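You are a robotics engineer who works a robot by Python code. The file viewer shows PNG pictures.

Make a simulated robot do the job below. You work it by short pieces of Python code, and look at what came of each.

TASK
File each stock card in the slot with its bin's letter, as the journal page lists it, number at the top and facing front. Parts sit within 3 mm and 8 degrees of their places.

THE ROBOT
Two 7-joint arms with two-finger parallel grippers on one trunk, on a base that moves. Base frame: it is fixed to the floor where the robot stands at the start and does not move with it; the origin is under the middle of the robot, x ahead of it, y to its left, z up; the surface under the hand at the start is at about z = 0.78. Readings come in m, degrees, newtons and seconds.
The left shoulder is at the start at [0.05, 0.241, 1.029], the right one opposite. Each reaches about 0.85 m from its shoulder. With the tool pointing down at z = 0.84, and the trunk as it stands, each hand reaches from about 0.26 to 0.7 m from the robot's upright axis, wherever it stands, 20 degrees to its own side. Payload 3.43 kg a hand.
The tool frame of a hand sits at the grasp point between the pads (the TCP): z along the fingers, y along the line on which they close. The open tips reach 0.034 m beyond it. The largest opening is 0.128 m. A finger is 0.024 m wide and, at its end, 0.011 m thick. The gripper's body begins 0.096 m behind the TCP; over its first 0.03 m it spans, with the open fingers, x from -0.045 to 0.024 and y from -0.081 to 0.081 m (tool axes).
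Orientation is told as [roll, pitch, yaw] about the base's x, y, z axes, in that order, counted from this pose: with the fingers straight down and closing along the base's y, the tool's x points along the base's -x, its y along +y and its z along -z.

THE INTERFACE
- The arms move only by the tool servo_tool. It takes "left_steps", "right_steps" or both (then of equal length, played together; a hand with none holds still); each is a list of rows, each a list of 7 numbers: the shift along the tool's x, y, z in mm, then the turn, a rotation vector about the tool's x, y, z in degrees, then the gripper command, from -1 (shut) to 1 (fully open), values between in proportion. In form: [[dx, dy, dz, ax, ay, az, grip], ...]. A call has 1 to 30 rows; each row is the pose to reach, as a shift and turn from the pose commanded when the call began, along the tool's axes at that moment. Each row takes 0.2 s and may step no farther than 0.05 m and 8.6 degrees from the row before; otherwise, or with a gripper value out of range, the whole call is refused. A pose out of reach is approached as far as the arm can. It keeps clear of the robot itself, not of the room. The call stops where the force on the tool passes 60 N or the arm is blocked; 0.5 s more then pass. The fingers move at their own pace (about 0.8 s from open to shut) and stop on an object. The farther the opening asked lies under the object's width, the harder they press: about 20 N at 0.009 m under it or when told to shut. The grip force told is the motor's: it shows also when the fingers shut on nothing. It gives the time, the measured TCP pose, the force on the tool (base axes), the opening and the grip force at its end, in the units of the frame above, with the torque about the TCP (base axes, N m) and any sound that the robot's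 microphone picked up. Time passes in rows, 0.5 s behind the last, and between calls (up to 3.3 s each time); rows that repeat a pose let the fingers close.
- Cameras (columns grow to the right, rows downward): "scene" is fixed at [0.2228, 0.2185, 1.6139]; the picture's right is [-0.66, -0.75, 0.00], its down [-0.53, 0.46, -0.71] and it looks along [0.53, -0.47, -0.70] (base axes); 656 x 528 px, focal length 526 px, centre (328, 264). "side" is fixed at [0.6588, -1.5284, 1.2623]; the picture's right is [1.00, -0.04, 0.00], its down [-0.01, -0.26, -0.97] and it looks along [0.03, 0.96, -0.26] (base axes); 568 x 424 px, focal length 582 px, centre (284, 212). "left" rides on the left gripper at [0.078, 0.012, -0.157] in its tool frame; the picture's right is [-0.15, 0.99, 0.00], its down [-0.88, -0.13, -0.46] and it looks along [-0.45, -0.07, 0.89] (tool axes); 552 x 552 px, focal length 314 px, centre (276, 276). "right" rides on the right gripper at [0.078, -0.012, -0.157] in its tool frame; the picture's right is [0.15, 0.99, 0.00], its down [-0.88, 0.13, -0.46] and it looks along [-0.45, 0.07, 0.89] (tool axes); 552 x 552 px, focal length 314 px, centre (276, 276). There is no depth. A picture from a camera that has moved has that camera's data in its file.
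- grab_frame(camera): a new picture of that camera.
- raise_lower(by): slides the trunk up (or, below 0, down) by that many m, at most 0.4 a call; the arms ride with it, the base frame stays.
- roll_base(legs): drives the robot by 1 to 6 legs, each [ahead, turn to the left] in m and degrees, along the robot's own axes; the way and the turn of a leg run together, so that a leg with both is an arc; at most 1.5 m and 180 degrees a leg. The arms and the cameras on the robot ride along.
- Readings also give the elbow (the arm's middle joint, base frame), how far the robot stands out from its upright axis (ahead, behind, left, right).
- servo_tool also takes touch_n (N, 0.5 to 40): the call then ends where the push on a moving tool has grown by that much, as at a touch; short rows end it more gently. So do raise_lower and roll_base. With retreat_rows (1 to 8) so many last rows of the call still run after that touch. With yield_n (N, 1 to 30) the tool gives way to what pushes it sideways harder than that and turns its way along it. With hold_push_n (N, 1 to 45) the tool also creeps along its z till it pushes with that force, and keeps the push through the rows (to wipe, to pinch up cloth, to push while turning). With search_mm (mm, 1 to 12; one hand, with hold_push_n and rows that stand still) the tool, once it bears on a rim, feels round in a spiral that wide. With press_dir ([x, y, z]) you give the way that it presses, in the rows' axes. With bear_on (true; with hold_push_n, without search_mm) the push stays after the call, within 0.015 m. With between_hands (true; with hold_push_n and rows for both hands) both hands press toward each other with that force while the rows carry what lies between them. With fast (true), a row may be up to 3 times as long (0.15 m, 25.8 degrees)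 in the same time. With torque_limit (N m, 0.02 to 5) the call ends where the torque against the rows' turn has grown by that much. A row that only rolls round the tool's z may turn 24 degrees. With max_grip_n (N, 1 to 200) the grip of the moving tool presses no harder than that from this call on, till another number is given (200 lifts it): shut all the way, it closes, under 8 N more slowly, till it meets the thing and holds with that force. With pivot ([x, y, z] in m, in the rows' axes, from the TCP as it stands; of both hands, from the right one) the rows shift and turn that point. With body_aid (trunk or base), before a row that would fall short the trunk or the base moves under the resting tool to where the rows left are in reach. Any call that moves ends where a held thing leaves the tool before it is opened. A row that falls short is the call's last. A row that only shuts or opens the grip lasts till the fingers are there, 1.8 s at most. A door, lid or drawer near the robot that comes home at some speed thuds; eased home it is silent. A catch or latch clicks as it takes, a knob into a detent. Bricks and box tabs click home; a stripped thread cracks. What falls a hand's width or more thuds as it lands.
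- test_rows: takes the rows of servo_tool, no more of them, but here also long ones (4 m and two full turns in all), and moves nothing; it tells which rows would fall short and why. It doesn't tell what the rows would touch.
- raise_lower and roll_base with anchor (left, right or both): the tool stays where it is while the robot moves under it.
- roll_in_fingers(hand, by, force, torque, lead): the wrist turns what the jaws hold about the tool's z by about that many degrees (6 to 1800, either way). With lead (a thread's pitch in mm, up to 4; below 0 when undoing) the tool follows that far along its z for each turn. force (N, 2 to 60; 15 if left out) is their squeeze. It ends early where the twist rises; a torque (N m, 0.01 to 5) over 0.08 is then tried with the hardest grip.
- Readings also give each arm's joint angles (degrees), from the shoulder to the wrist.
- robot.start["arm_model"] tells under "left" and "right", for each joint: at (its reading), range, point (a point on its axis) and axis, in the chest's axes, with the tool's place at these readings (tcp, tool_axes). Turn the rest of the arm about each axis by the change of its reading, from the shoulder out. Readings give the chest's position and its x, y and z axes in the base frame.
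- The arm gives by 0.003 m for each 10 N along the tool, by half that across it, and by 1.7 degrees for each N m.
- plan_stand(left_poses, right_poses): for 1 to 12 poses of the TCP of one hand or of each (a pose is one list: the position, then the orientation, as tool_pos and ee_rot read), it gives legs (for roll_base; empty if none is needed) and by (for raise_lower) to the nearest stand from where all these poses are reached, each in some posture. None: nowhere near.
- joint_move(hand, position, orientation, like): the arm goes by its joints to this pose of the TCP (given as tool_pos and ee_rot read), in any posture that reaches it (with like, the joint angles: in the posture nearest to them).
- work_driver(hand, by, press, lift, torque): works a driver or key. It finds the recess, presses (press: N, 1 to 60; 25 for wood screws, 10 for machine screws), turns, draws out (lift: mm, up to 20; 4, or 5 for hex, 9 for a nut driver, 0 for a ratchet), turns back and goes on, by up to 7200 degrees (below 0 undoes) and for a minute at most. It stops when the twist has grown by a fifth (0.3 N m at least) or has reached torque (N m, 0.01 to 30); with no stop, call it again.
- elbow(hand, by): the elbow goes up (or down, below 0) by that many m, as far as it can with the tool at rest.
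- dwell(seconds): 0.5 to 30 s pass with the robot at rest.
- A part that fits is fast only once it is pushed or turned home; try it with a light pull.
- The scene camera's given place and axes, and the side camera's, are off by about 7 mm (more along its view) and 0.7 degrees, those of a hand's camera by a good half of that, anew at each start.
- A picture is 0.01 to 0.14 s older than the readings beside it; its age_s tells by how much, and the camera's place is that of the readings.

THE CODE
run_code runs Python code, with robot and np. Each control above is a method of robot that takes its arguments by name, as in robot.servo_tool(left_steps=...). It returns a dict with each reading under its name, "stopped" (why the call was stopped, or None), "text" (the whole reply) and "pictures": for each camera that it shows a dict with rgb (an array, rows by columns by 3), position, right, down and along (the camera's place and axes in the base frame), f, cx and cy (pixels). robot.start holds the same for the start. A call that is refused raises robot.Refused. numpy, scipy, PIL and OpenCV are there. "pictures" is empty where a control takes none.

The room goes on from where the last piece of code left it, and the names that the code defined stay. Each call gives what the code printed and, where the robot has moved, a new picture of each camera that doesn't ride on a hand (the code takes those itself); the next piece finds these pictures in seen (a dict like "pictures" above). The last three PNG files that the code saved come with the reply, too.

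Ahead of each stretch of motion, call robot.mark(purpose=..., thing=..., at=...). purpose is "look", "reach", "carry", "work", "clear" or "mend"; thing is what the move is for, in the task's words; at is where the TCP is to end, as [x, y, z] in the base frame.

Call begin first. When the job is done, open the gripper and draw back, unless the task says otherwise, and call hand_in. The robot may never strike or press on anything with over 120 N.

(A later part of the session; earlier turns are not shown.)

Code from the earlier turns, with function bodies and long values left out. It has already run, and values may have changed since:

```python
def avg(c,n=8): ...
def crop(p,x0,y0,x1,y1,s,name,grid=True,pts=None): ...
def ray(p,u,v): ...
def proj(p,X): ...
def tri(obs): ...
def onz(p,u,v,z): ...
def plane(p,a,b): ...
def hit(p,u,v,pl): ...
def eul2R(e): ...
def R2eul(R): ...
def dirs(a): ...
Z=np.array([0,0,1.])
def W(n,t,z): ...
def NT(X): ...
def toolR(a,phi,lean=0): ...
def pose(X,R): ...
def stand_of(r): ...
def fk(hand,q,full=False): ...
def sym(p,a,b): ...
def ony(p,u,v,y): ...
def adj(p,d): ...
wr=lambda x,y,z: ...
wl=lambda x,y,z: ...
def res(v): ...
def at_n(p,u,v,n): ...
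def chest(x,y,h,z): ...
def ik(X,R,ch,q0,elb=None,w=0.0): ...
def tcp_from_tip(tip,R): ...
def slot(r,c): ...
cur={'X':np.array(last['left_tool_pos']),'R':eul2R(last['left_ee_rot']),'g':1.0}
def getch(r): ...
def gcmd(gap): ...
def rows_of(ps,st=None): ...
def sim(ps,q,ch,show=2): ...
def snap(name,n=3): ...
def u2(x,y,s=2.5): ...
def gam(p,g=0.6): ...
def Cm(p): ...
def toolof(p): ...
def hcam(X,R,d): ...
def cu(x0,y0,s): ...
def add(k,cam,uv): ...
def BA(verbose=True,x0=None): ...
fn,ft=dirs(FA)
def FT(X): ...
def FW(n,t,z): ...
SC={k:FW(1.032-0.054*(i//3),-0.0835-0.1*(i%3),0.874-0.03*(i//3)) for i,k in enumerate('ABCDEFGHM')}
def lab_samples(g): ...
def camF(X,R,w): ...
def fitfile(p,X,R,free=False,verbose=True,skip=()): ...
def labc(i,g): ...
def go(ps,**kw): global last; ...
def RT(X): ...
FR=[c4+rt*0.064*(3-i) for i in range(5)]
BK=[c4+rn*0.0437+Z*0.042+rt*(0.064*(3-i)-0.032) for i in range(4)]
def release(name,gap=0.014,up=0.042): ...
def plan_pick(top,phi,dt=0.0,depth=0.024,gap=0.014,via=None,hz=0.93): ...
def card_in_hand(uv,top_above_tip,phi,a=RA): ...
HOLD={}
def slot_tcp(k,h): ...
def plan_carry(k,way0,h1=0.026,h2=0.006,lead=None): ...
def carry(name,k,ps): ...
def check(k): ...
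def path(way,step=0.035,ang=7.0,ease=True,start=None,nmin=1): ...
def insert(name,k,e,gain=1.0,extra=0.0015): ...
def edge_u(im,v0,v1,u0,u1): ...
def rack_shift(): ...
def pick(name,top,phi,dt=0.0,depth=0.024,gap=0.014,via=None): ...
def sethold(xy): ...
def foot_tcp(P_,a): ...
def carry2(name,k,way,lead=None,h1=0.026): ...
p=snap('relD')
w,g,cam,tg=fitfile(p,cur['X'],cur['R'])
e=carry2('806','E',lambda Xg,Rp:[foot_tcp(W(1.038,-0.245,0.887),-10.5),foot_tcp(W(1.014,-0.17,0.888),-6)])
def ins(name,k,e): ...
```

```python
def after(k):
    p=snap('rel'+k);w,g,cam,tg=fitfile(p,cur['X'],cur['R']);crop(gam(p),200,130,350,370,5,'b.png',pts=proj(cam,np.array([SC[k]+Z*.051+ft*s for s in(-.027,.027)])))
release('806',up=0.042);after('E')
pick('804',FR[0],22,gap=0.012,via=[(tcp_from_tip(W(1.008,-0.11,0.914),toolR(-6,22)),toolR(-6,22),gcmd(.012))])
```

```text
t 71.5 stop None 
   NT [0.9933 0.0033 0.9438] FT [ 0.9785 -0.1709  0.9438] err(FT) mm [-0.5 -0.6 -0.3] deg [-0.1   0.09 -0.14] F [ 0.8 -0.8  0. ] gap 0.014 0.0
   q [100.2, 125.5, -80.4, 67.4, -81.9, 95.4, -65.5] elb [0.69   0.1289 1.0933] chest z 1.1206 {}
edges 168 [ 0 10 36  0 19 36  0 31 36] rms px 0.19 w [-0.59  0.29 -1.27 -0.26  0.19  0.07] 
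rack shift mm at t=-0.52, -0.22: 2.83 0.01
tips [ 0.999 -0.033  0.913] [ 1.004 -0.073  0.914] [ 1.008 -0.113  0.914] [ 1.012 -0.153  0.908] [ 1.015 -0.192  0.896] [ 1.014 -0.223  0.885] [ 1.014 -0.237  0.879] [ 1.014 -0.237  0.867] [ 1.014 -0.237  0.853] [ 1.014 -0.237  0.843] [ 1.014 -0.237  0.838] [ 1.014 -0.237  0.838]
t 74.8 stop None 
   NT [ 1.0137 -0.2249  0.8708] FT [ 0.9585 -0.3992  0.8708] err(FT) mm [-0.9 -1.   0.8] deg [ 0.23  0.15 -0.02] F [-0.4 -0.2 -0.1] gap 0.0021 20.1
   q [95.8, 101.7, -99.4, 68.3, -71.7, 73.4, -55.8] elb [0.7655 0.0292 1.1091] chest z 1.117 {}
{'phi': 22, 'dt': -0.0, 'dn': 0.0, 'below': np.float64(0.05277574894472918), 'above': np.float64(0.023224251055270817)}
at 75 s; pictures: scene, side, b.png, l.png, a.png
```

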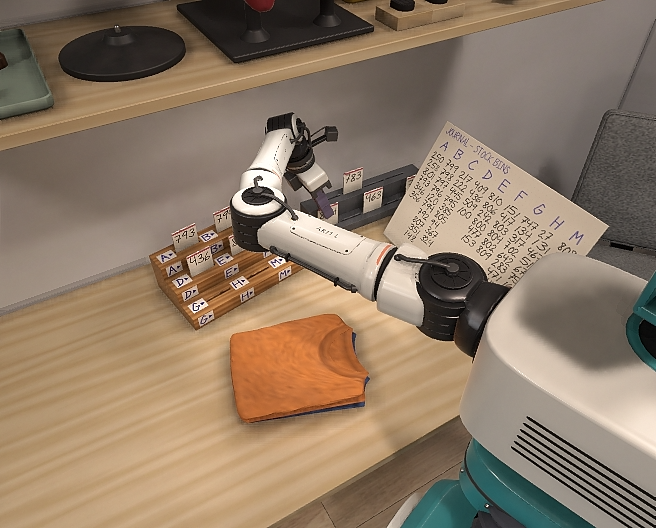

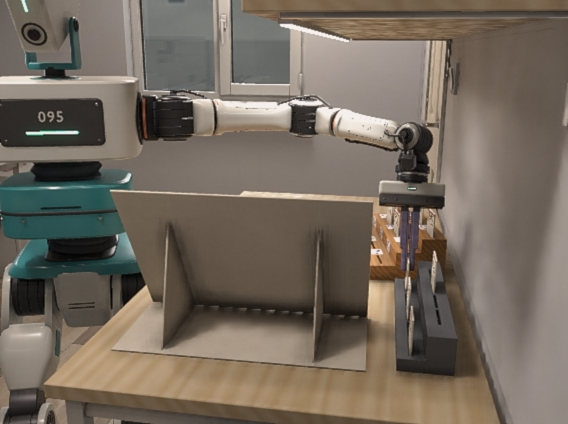

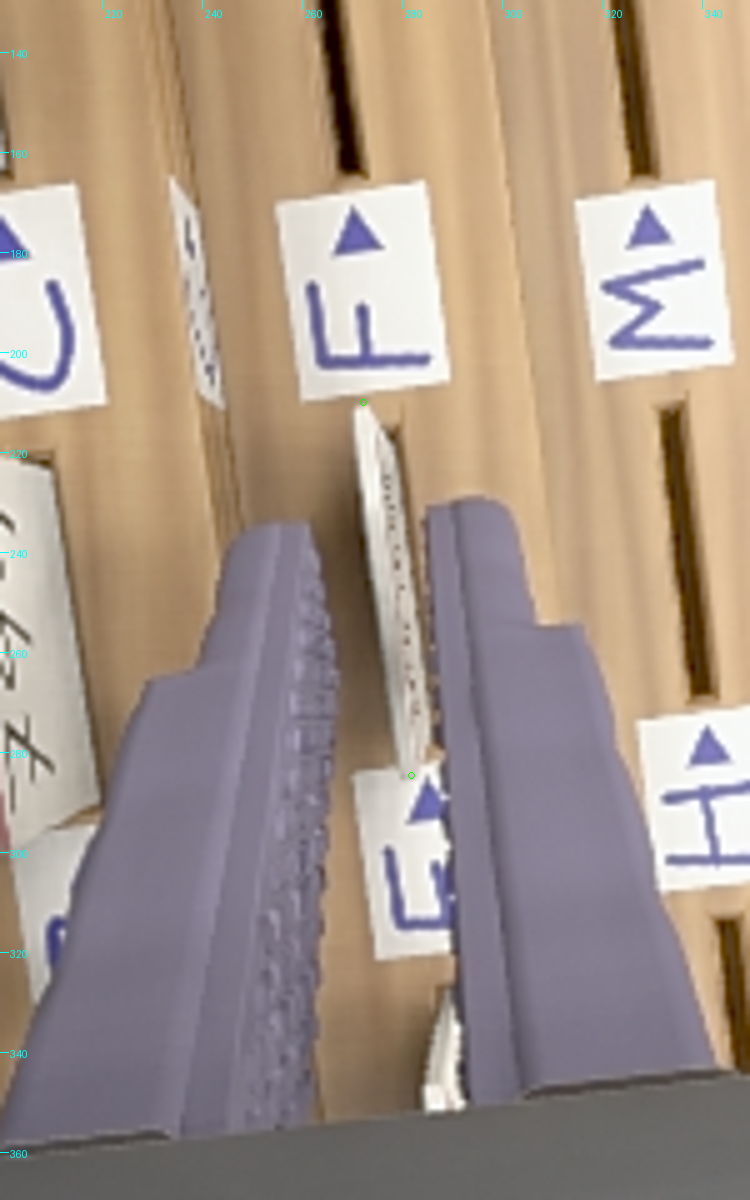

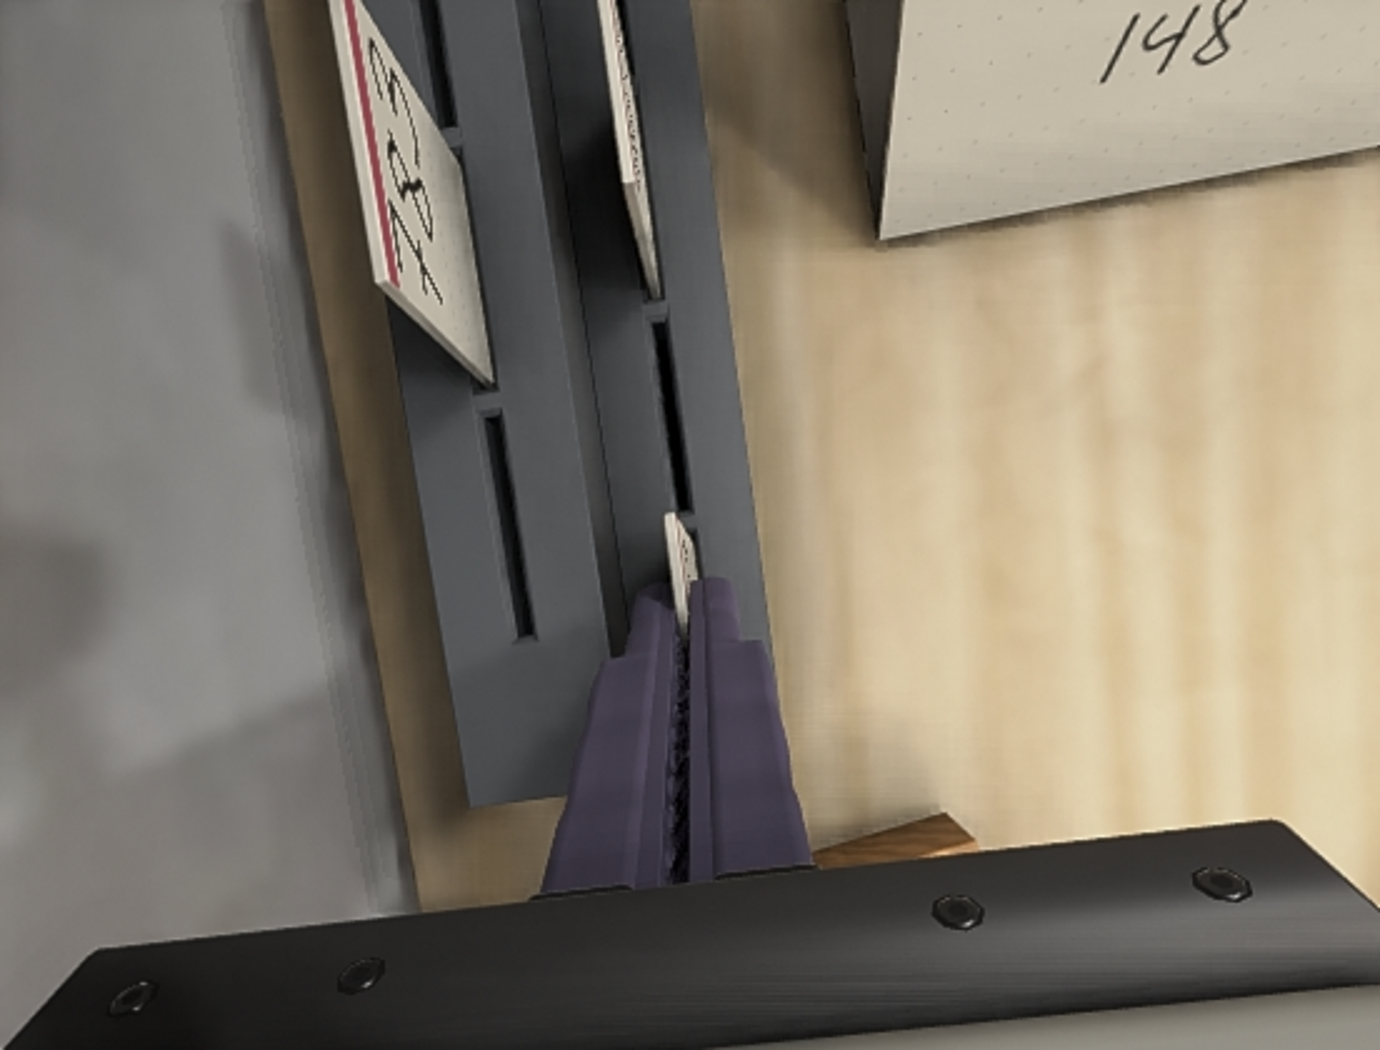

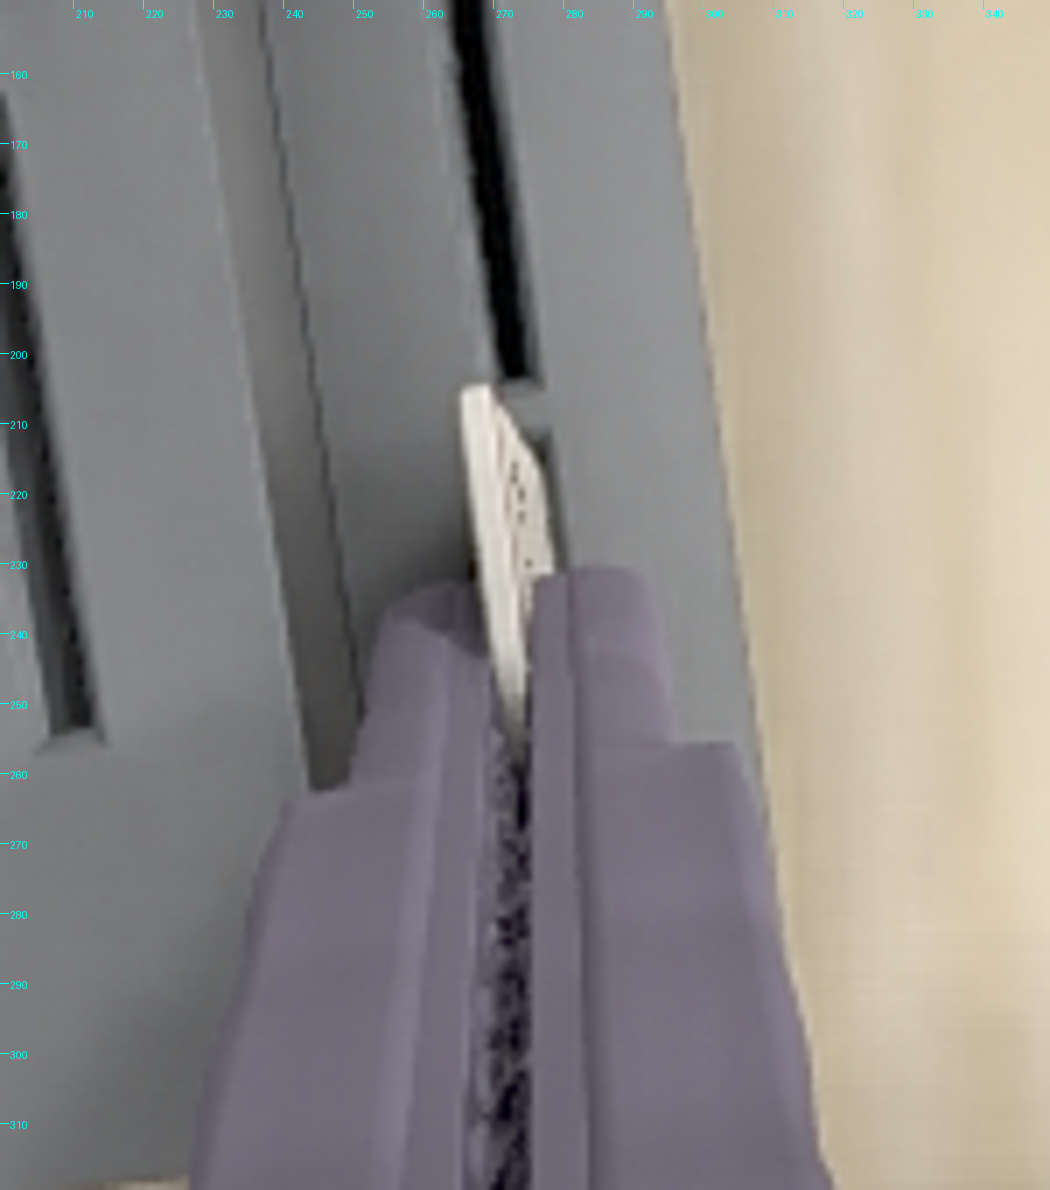

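```python
OFF=np.array([-0.0005,-0.0001,-0.0012])
HOLD.update(above=0.0237,below=0.0523);sethold((475,385))
e=carry2('804','F',lambda Xg,Rp:[foot_tcp(W(1.0145,-0.218,0.864),-10)],lead=-ft*0.04+Z*0.004-fn*0.005)
```

```text
{'phi': 22, 'dt': 0.0007652666011186762, 'dn': -2.431086437426501e-05, 'below': 0.0523, 'above': 0.0237}
foot [ 1.014 -0.237  0.792] [ 1.013 -0.236  0.803] [ 1.013 -0.236  0.825] [ 1.014 -0.222  0.861] [ 1.015 -0.192  0.871] [ 1.015 -0.151  0.875] [ 1.014 -0.121  0.873] [ 1.013 -0.108  0.871] [ 1.013 -0.108  0.863] [ 1.013 -0.108  0.855] [ 1.013 -0.108  0.851]
11 every row is in reach
t 77.3 stop None 
   NT [ 1.0103 -0.0953  0.9352] FT [ 0.9779 -0.271   0.9352] err(FT) mm [-0.6  0.4  0.2] deg [0.2 0.  0.1] F [-0.   0.1  0.1] gap 0.0018 20.2
   q [103.6, 117.2, -86.6, 72.5, -83.1, 89.7, -52.8] elb [0.7212 0.0961 1.0911] chest z 1.1199 {}
edges 51 [ 0  0 15  0  0  0  0  0 36] rms px 0.11 w [-0.66 -0.3  -0.59 -0.12  0.    0.26] 
card foot minus slot (mm) [-0.11 -0.38  6.63]
at 77 s; pictures: scene, side, l.png, a.png
```

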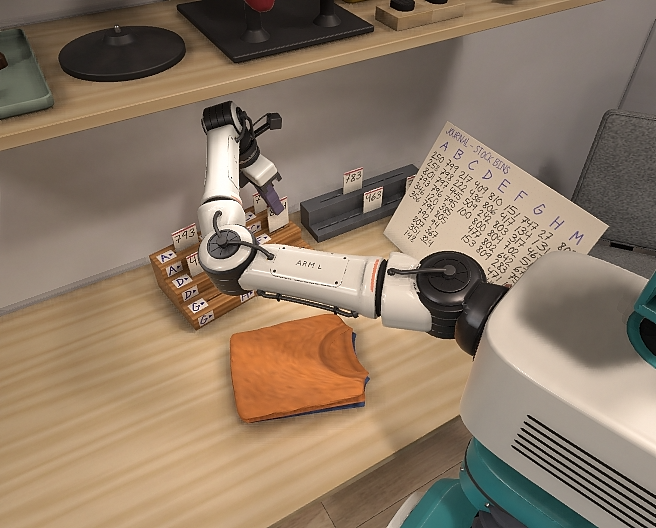

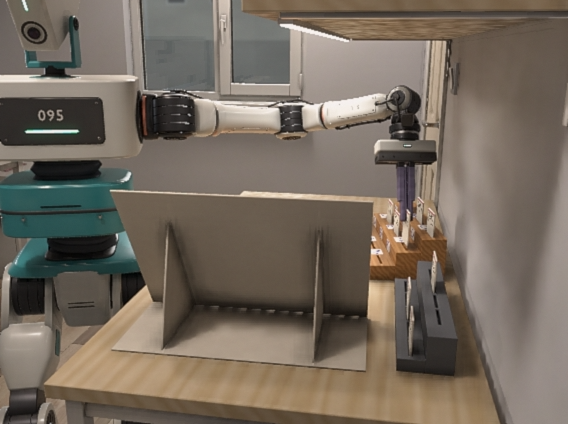

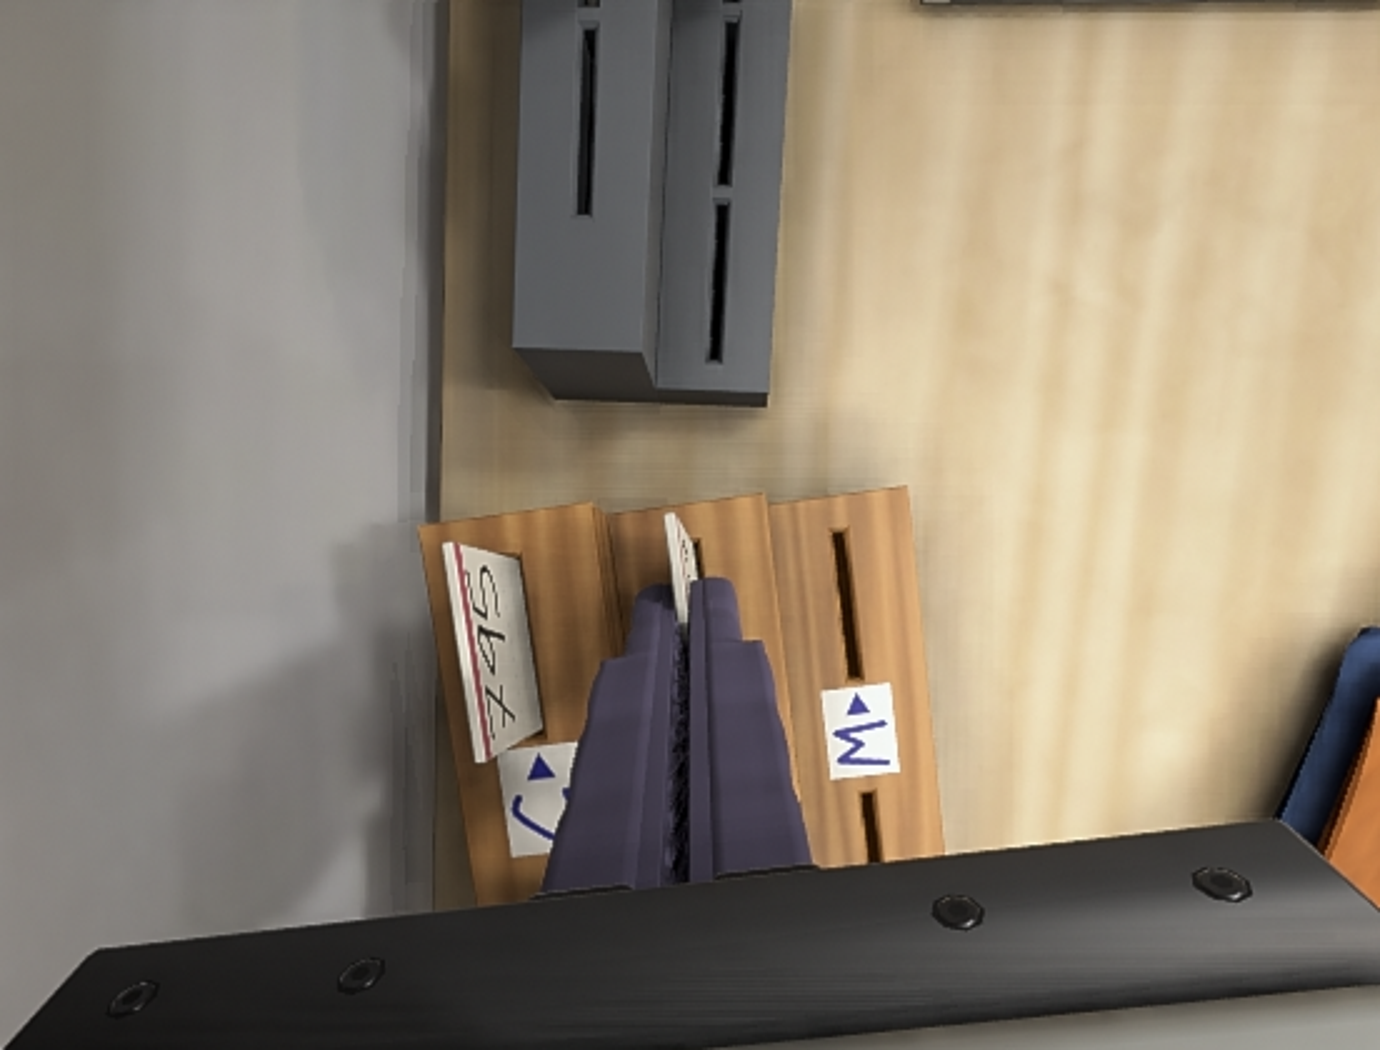

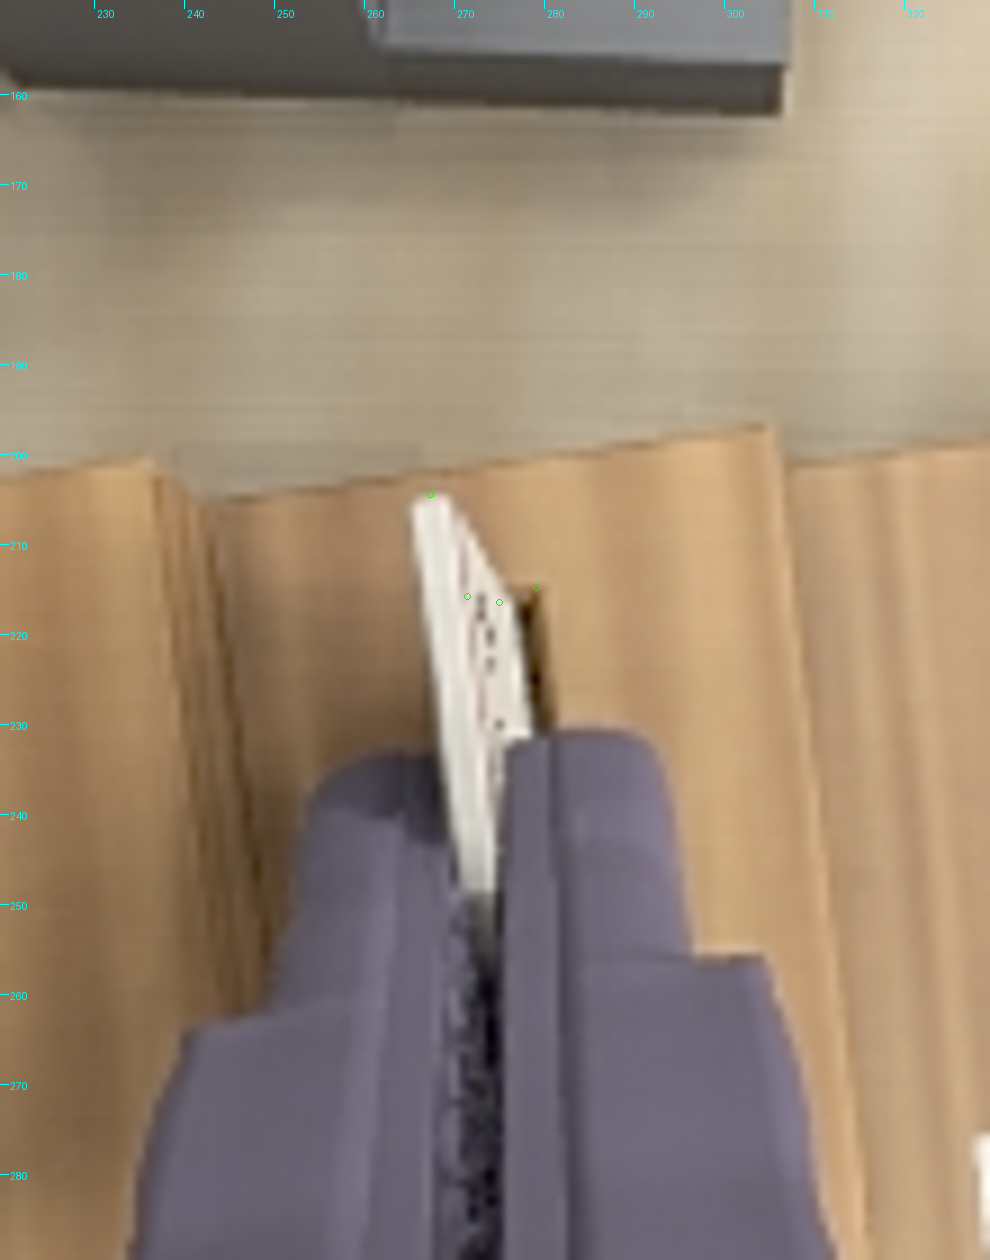

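```python
e2=insert('804','F',np.array([e[0],e[1],(e[2]+0.006)/2]))
```

```text
t 79.4 stop None 
   NT [ 1.0097 -0.095   0.9036] FT [ 0.9774 -0.2706  0.9036] err(FT) mm [-1.2  0.4  0.4] deg [ 0.2  -0.09  0.14] F [0.2 1.2 3.6] gap 0.0018 20.3
   q [104.1, 118.3, -92.7, 72.8, -81.6, 84.5, -54.3] elb [0.7159 0.1001 1.0879] chest z 1.12 {}
edges 51 [ 0  0 15  0  0  0  0  0 36] rms px 0.1 w [-0.69  0.1  -0.35 -0.11 -0.    0.27] 
card foot minus slot (mm) [ -0.01   0.42 -24.94]
at 79 s; pictures: scene, side, l.png, a.png
```

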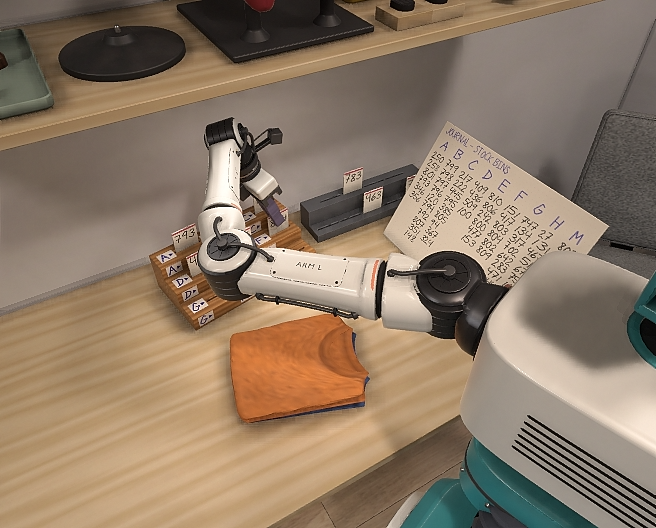

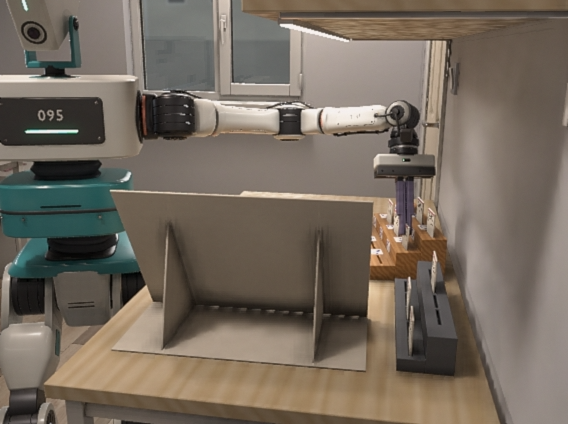

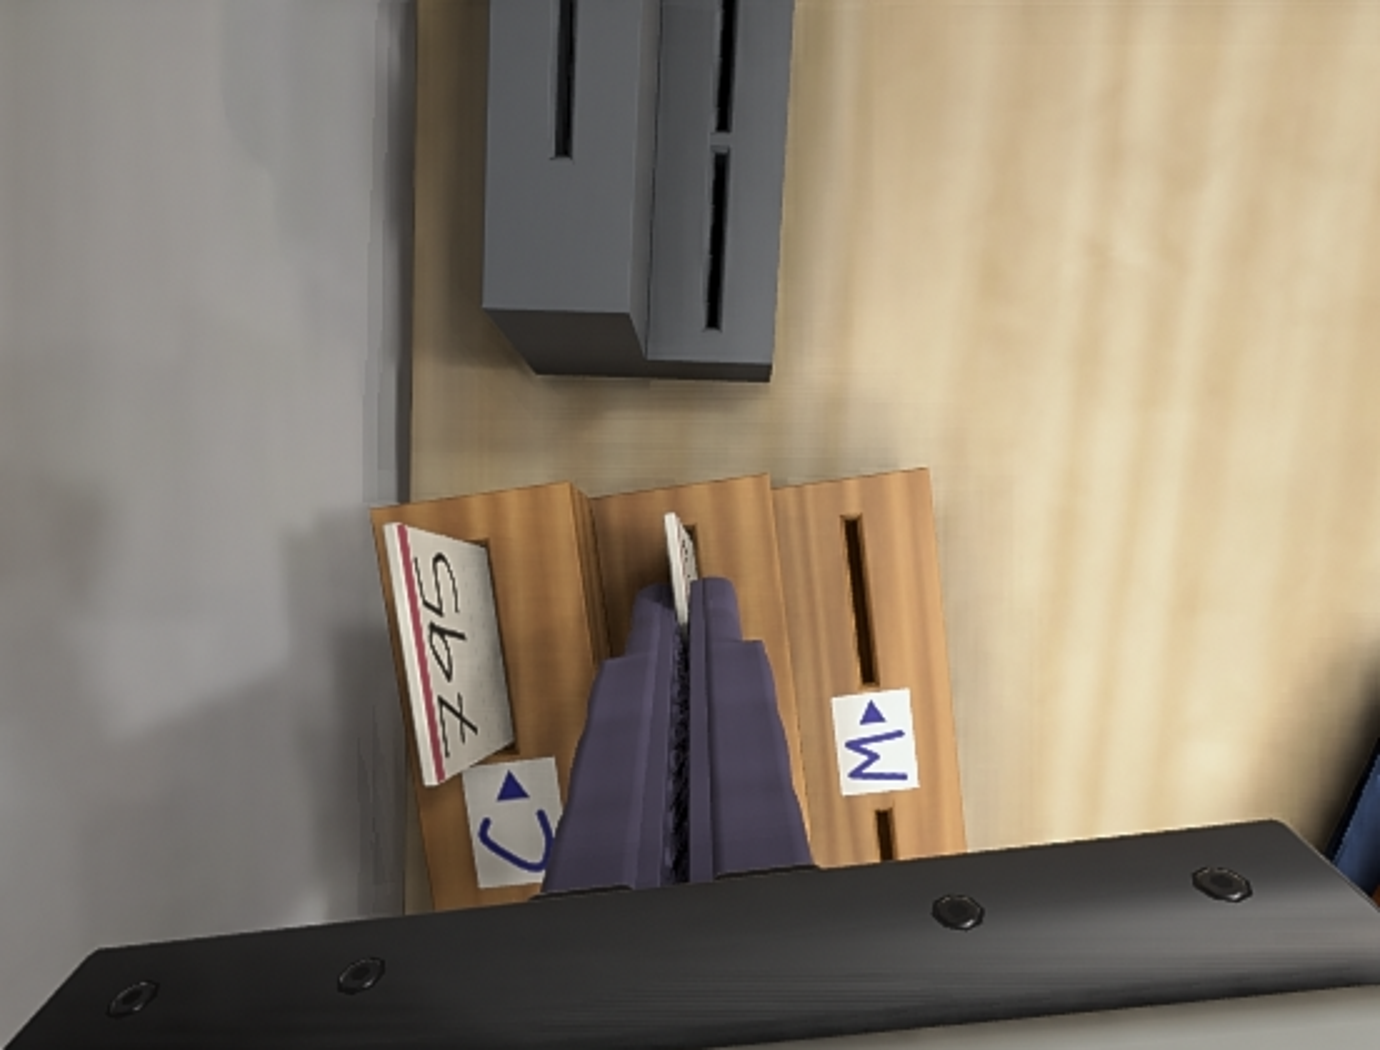

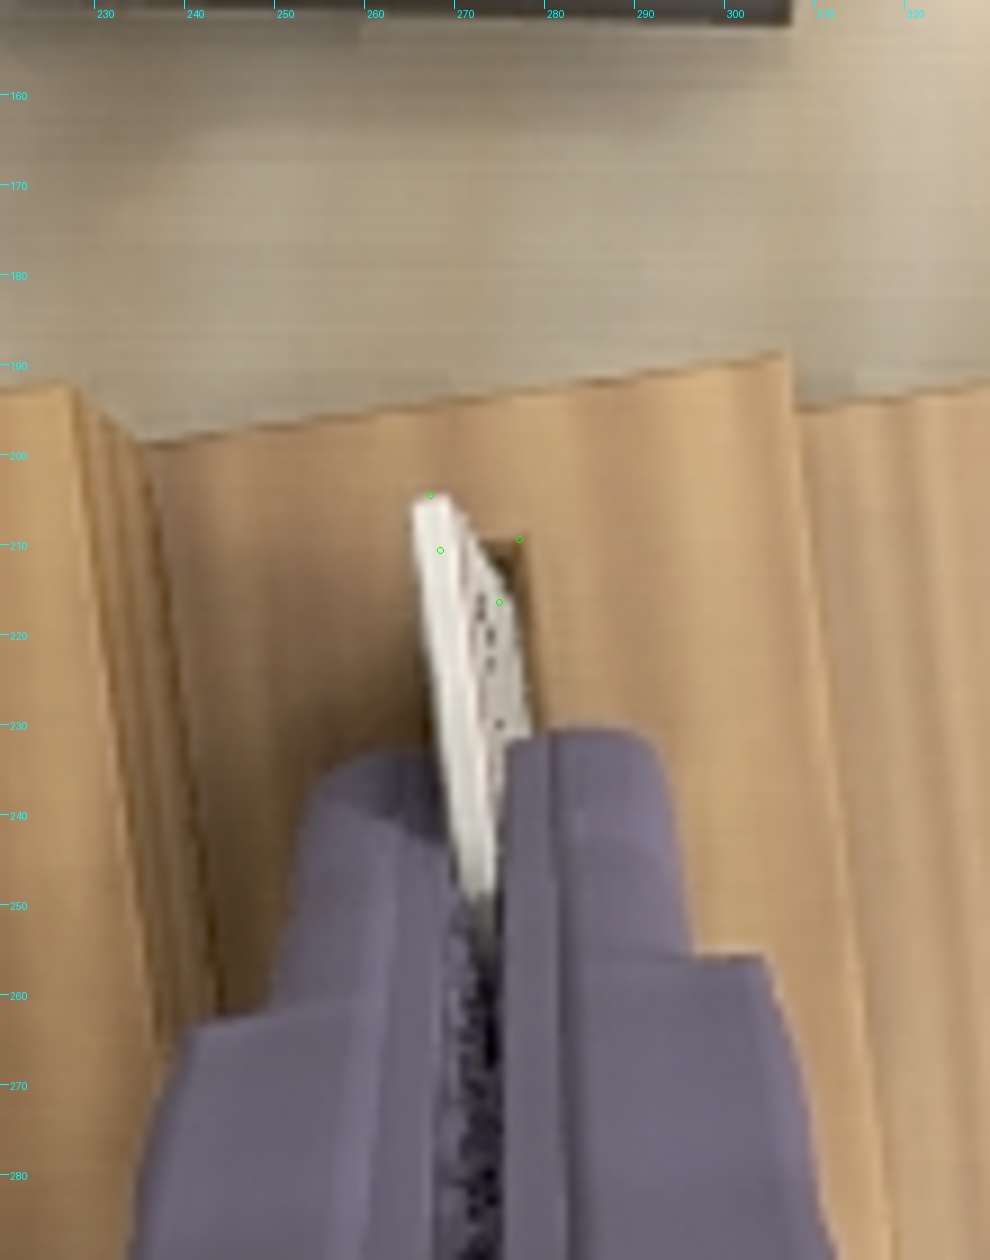

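```python
release('804',up=0.042);after('F')
pick('783',BK[1],20,gap=0.014,via=[(tcp_from_tip(W(1.036,-0.21,0.934),toolR(-8,21)),toolR(-8,21),gcmd(.014))])
```

```text
t 81.0 stop None 
   NT [ 1.009  -0.0961  0.9445] FT [ 0.9766 -0.2715  0.9445] err(FT) mm [-2.1 -0.5 -0.7] deg [ 0.2  -0.09  0.14] F [0.3 0.1 0.3] gap 0.0138 0.1
   q [102.0, 117.0, -84.2, 72.6, -82.8, 90.9, -52.4] elb [0.7215 0.0964 1.0934] chest z 1.1177 {}
edges 59 [ 0  0 10  0  0 19  0  0 30] rms px 0.12 w [-1.49  0.32 -2.47 -0.12  0.01  0.26] 
rack shift mm at t=-0.52, -0.22: 2.88 0.71
tips [ 1.018 -0.131  0.92 ] [ 1.026 -0.17   0.929] [ 1.036 -0.209  0.934] [ 1.049 -0.249  0.936] [ 1.059 -0.288  0.937] [ 1.059 -0.319  0.928] [ 1.059 -0.333  0.921] [ 1.059 -0.333  0.909] [ 1.059 -0.333  0.895] [ 1.059 -0.333  0.885] [ 1.059 -0.333  0.881] [ 1.059 -0.333  0.881]
t 84.3 stop None 
   NT [ 1.0574 -0.3217  0.9099] FT [ 0.9846 -0.5021  0.9099] err(FT) mm [-1.3 -0.2 -2.5] deg [ 0.02  0.09 -0.18] F [-1.2  0.3 -0.2] gap 0.002 20.1
   q [86.0, 78.3, -79.8, 41.3, -78.3, 82.7, -57.3] elb [ 0.7995 -0.0885  1.1152] chest z 1.1177 {}
{'phi': 20, 'dt': -0.0, 'dn': 0.0, 'below': np.float64(0.04945045089327908), 'above': np.float64(0.026549549106720916)}
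at 84 s; pictures: scene, side, b.png, l.png, a.png
```

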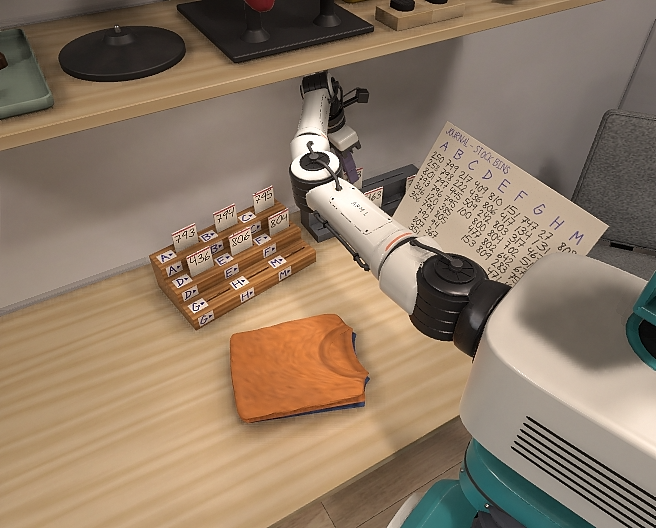

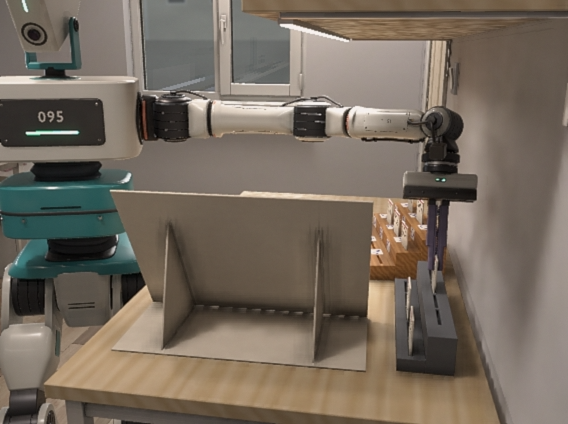

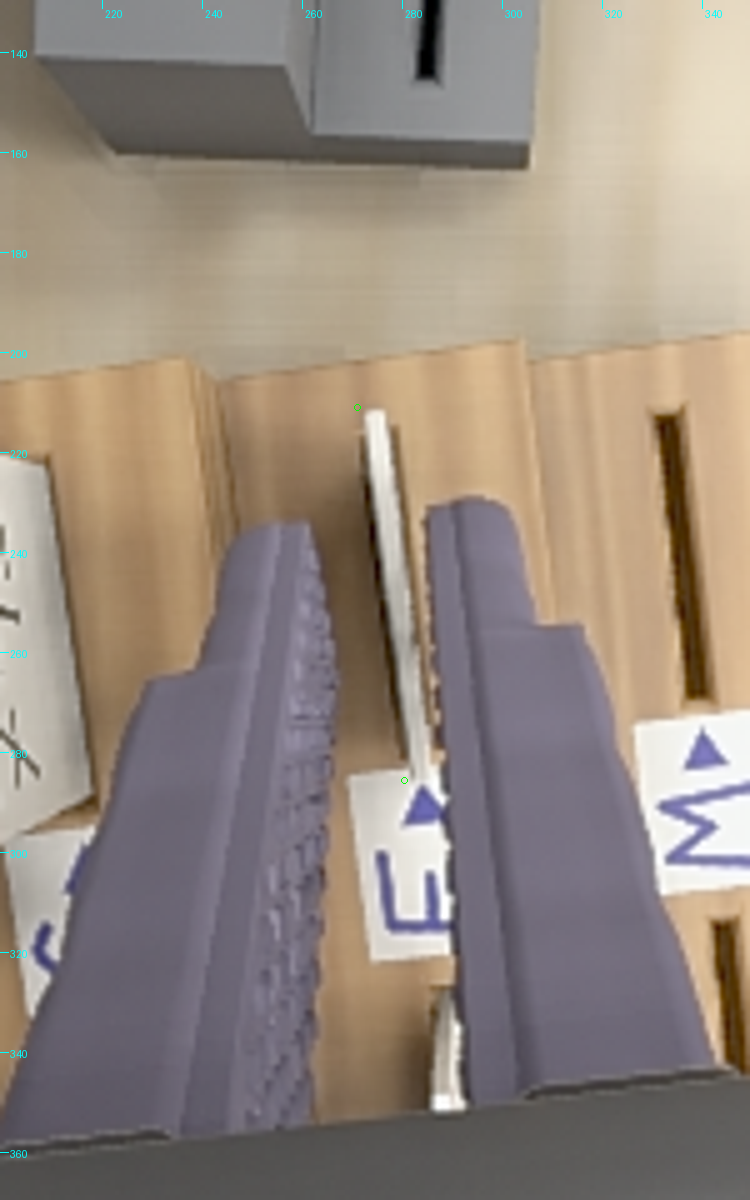

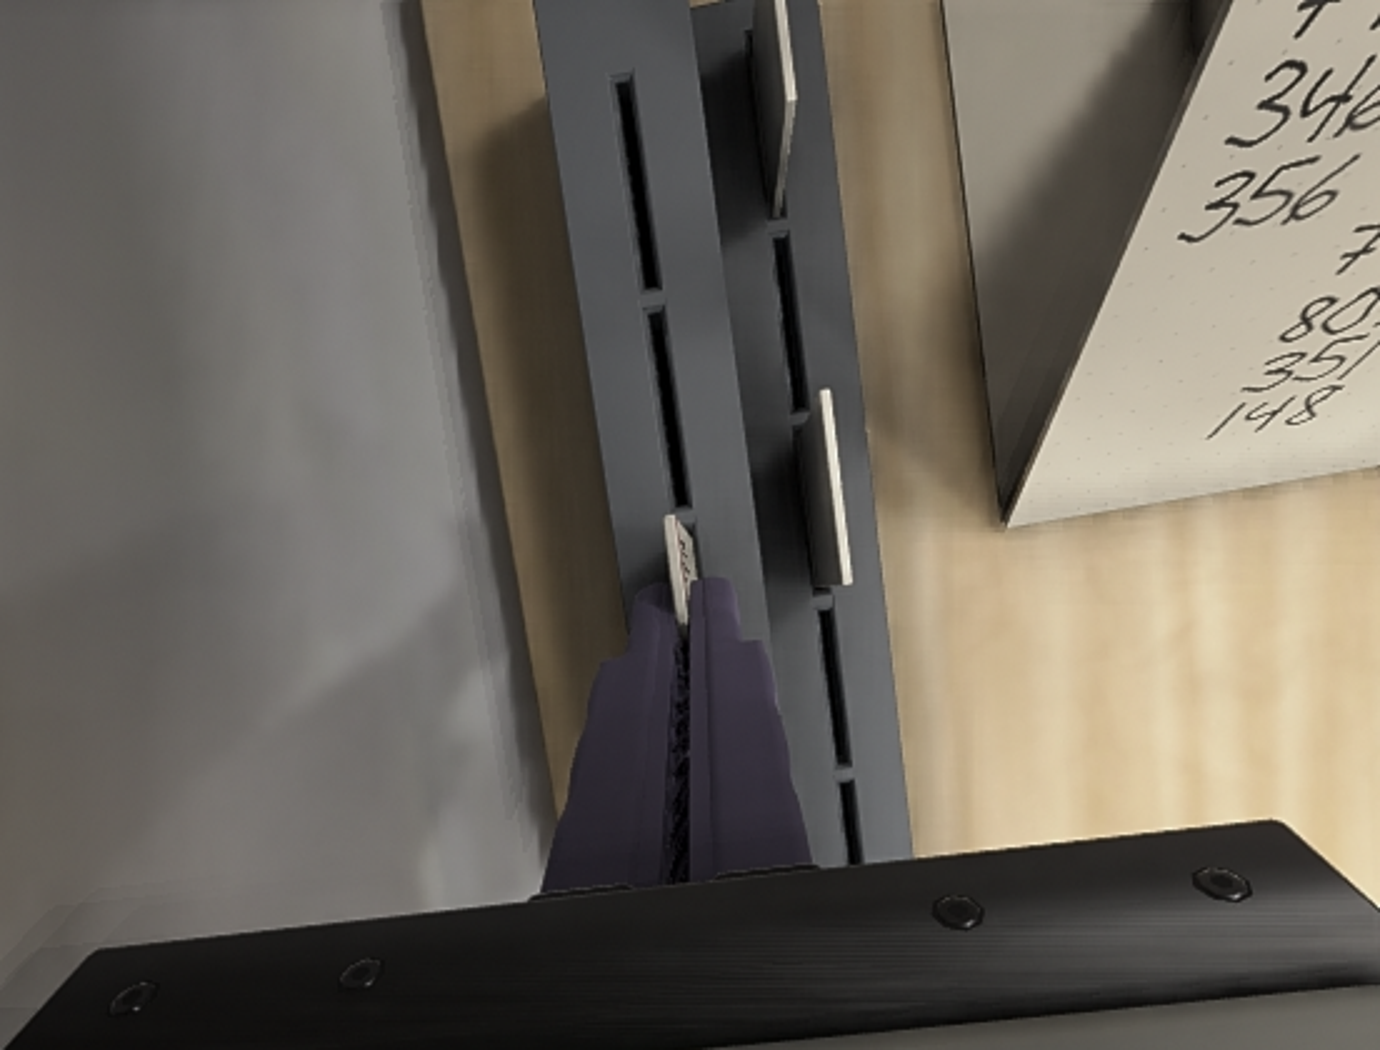

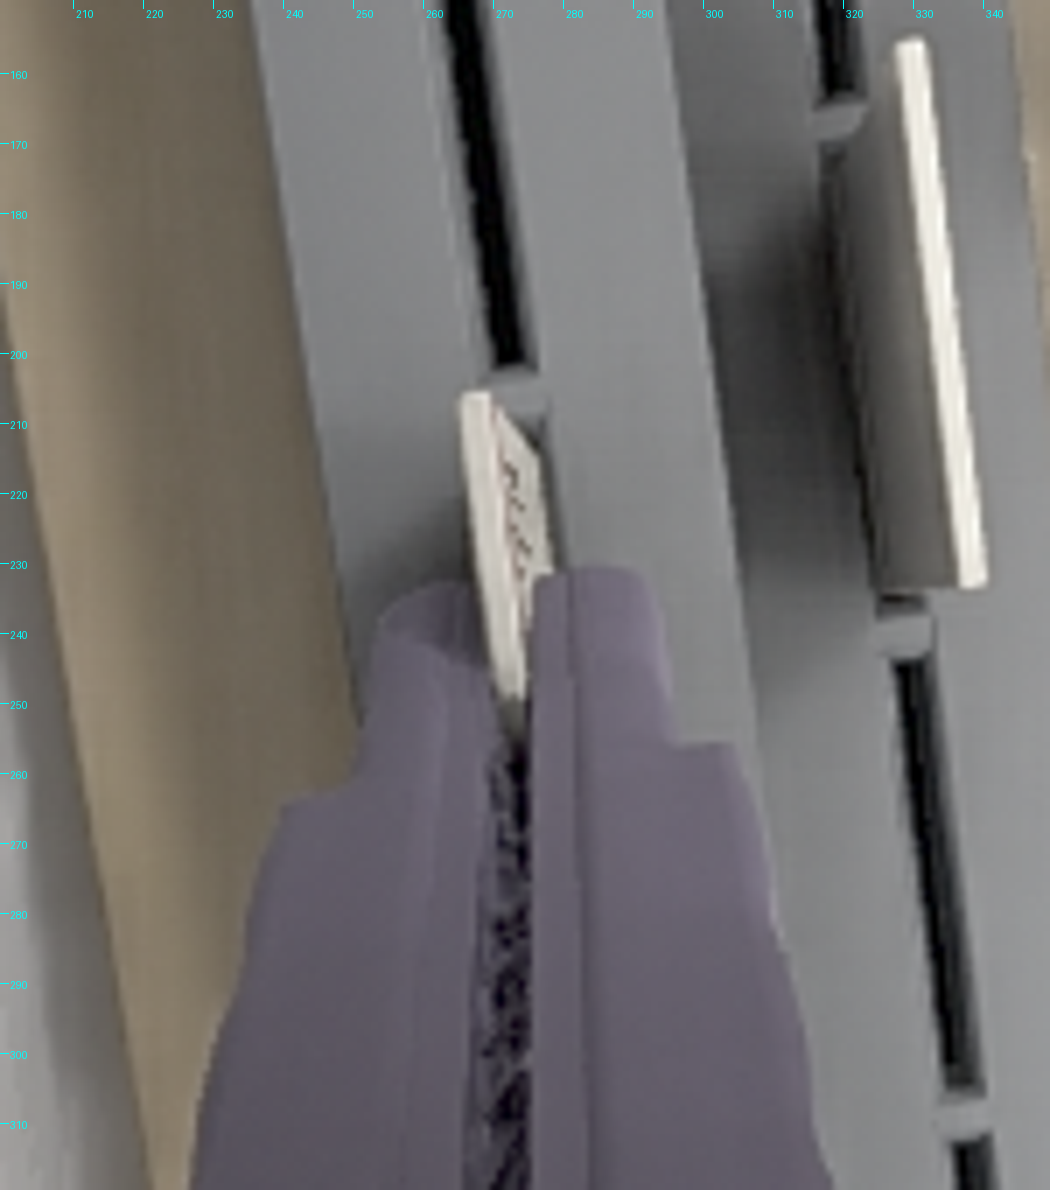

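```python
OFF=np.array([-0.0006,-0.0001,-0.0010])
HOLD.update(above=0.0253,below=0.0507);sethold((475,392))
e=carry2('783','G',lambda Xg,Rp:[foot_tcp(W(1.035,-0.305,0.882),-11),foot_tcp(W(0.972,-0.205,0.875),-6)])
```

```text
{'phi': 20, 'dt': 0.0007770381882025827, 'dn': -0.00011234762201126404, 'below': 0.0507, 'above': 0.0253}
foot [ 1.058 -0.333  0.836] [ 1.057 -0.333  0.847] [ 1.057 -0.332  0.869] [ 1.032 -0.301  0.882] [ 1.008 -0.27   0.881] [ 0.985 -0.236  0.878] [ 0.971 -0.2    0.875] [ 0.962 -0.164  0.871] [ 0.955 -0.125  0.867] [ 0.95  -0.086  0.862] [ 0.945 -0.046  0.857] [ 0.939 -0.006  0.851] [0.933 0.033 0.847] [0.928 0.065 0.843] [0.925 0.079 0.841] [0.925 0.079 0.833] [0.925 0.079 0.825] [0.925 0.079 0.821]
18 every row is in reach
t 88.2 stop None 
   NT [0.9223 0.0919 0.9027] FT [ 0.9241 -0.0712  0.9027] err(FT) mm [-0.6  1.3 -0.9] deg [ 0.1  -0.09  0.13] F [-0.2  0.1 -0.6] gap 0.002 20.4
   q [96.0, 142.3, -85.5, 76.6, -77.5, 91.3, -73.7] elb [0.6096 0.1767 1.0892] chest z 1.1136 {}
edges 220 [14 36 21 13 36 28  0 36 36] rms px 0.1 w [-0.61  1.   -2.91 -0.05  0.07  0.25] 
card foot minus slot (mm) [-0.07  1.03  4.1 ]
at 88 s; pictures: scene, side, l.png, a.png
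```

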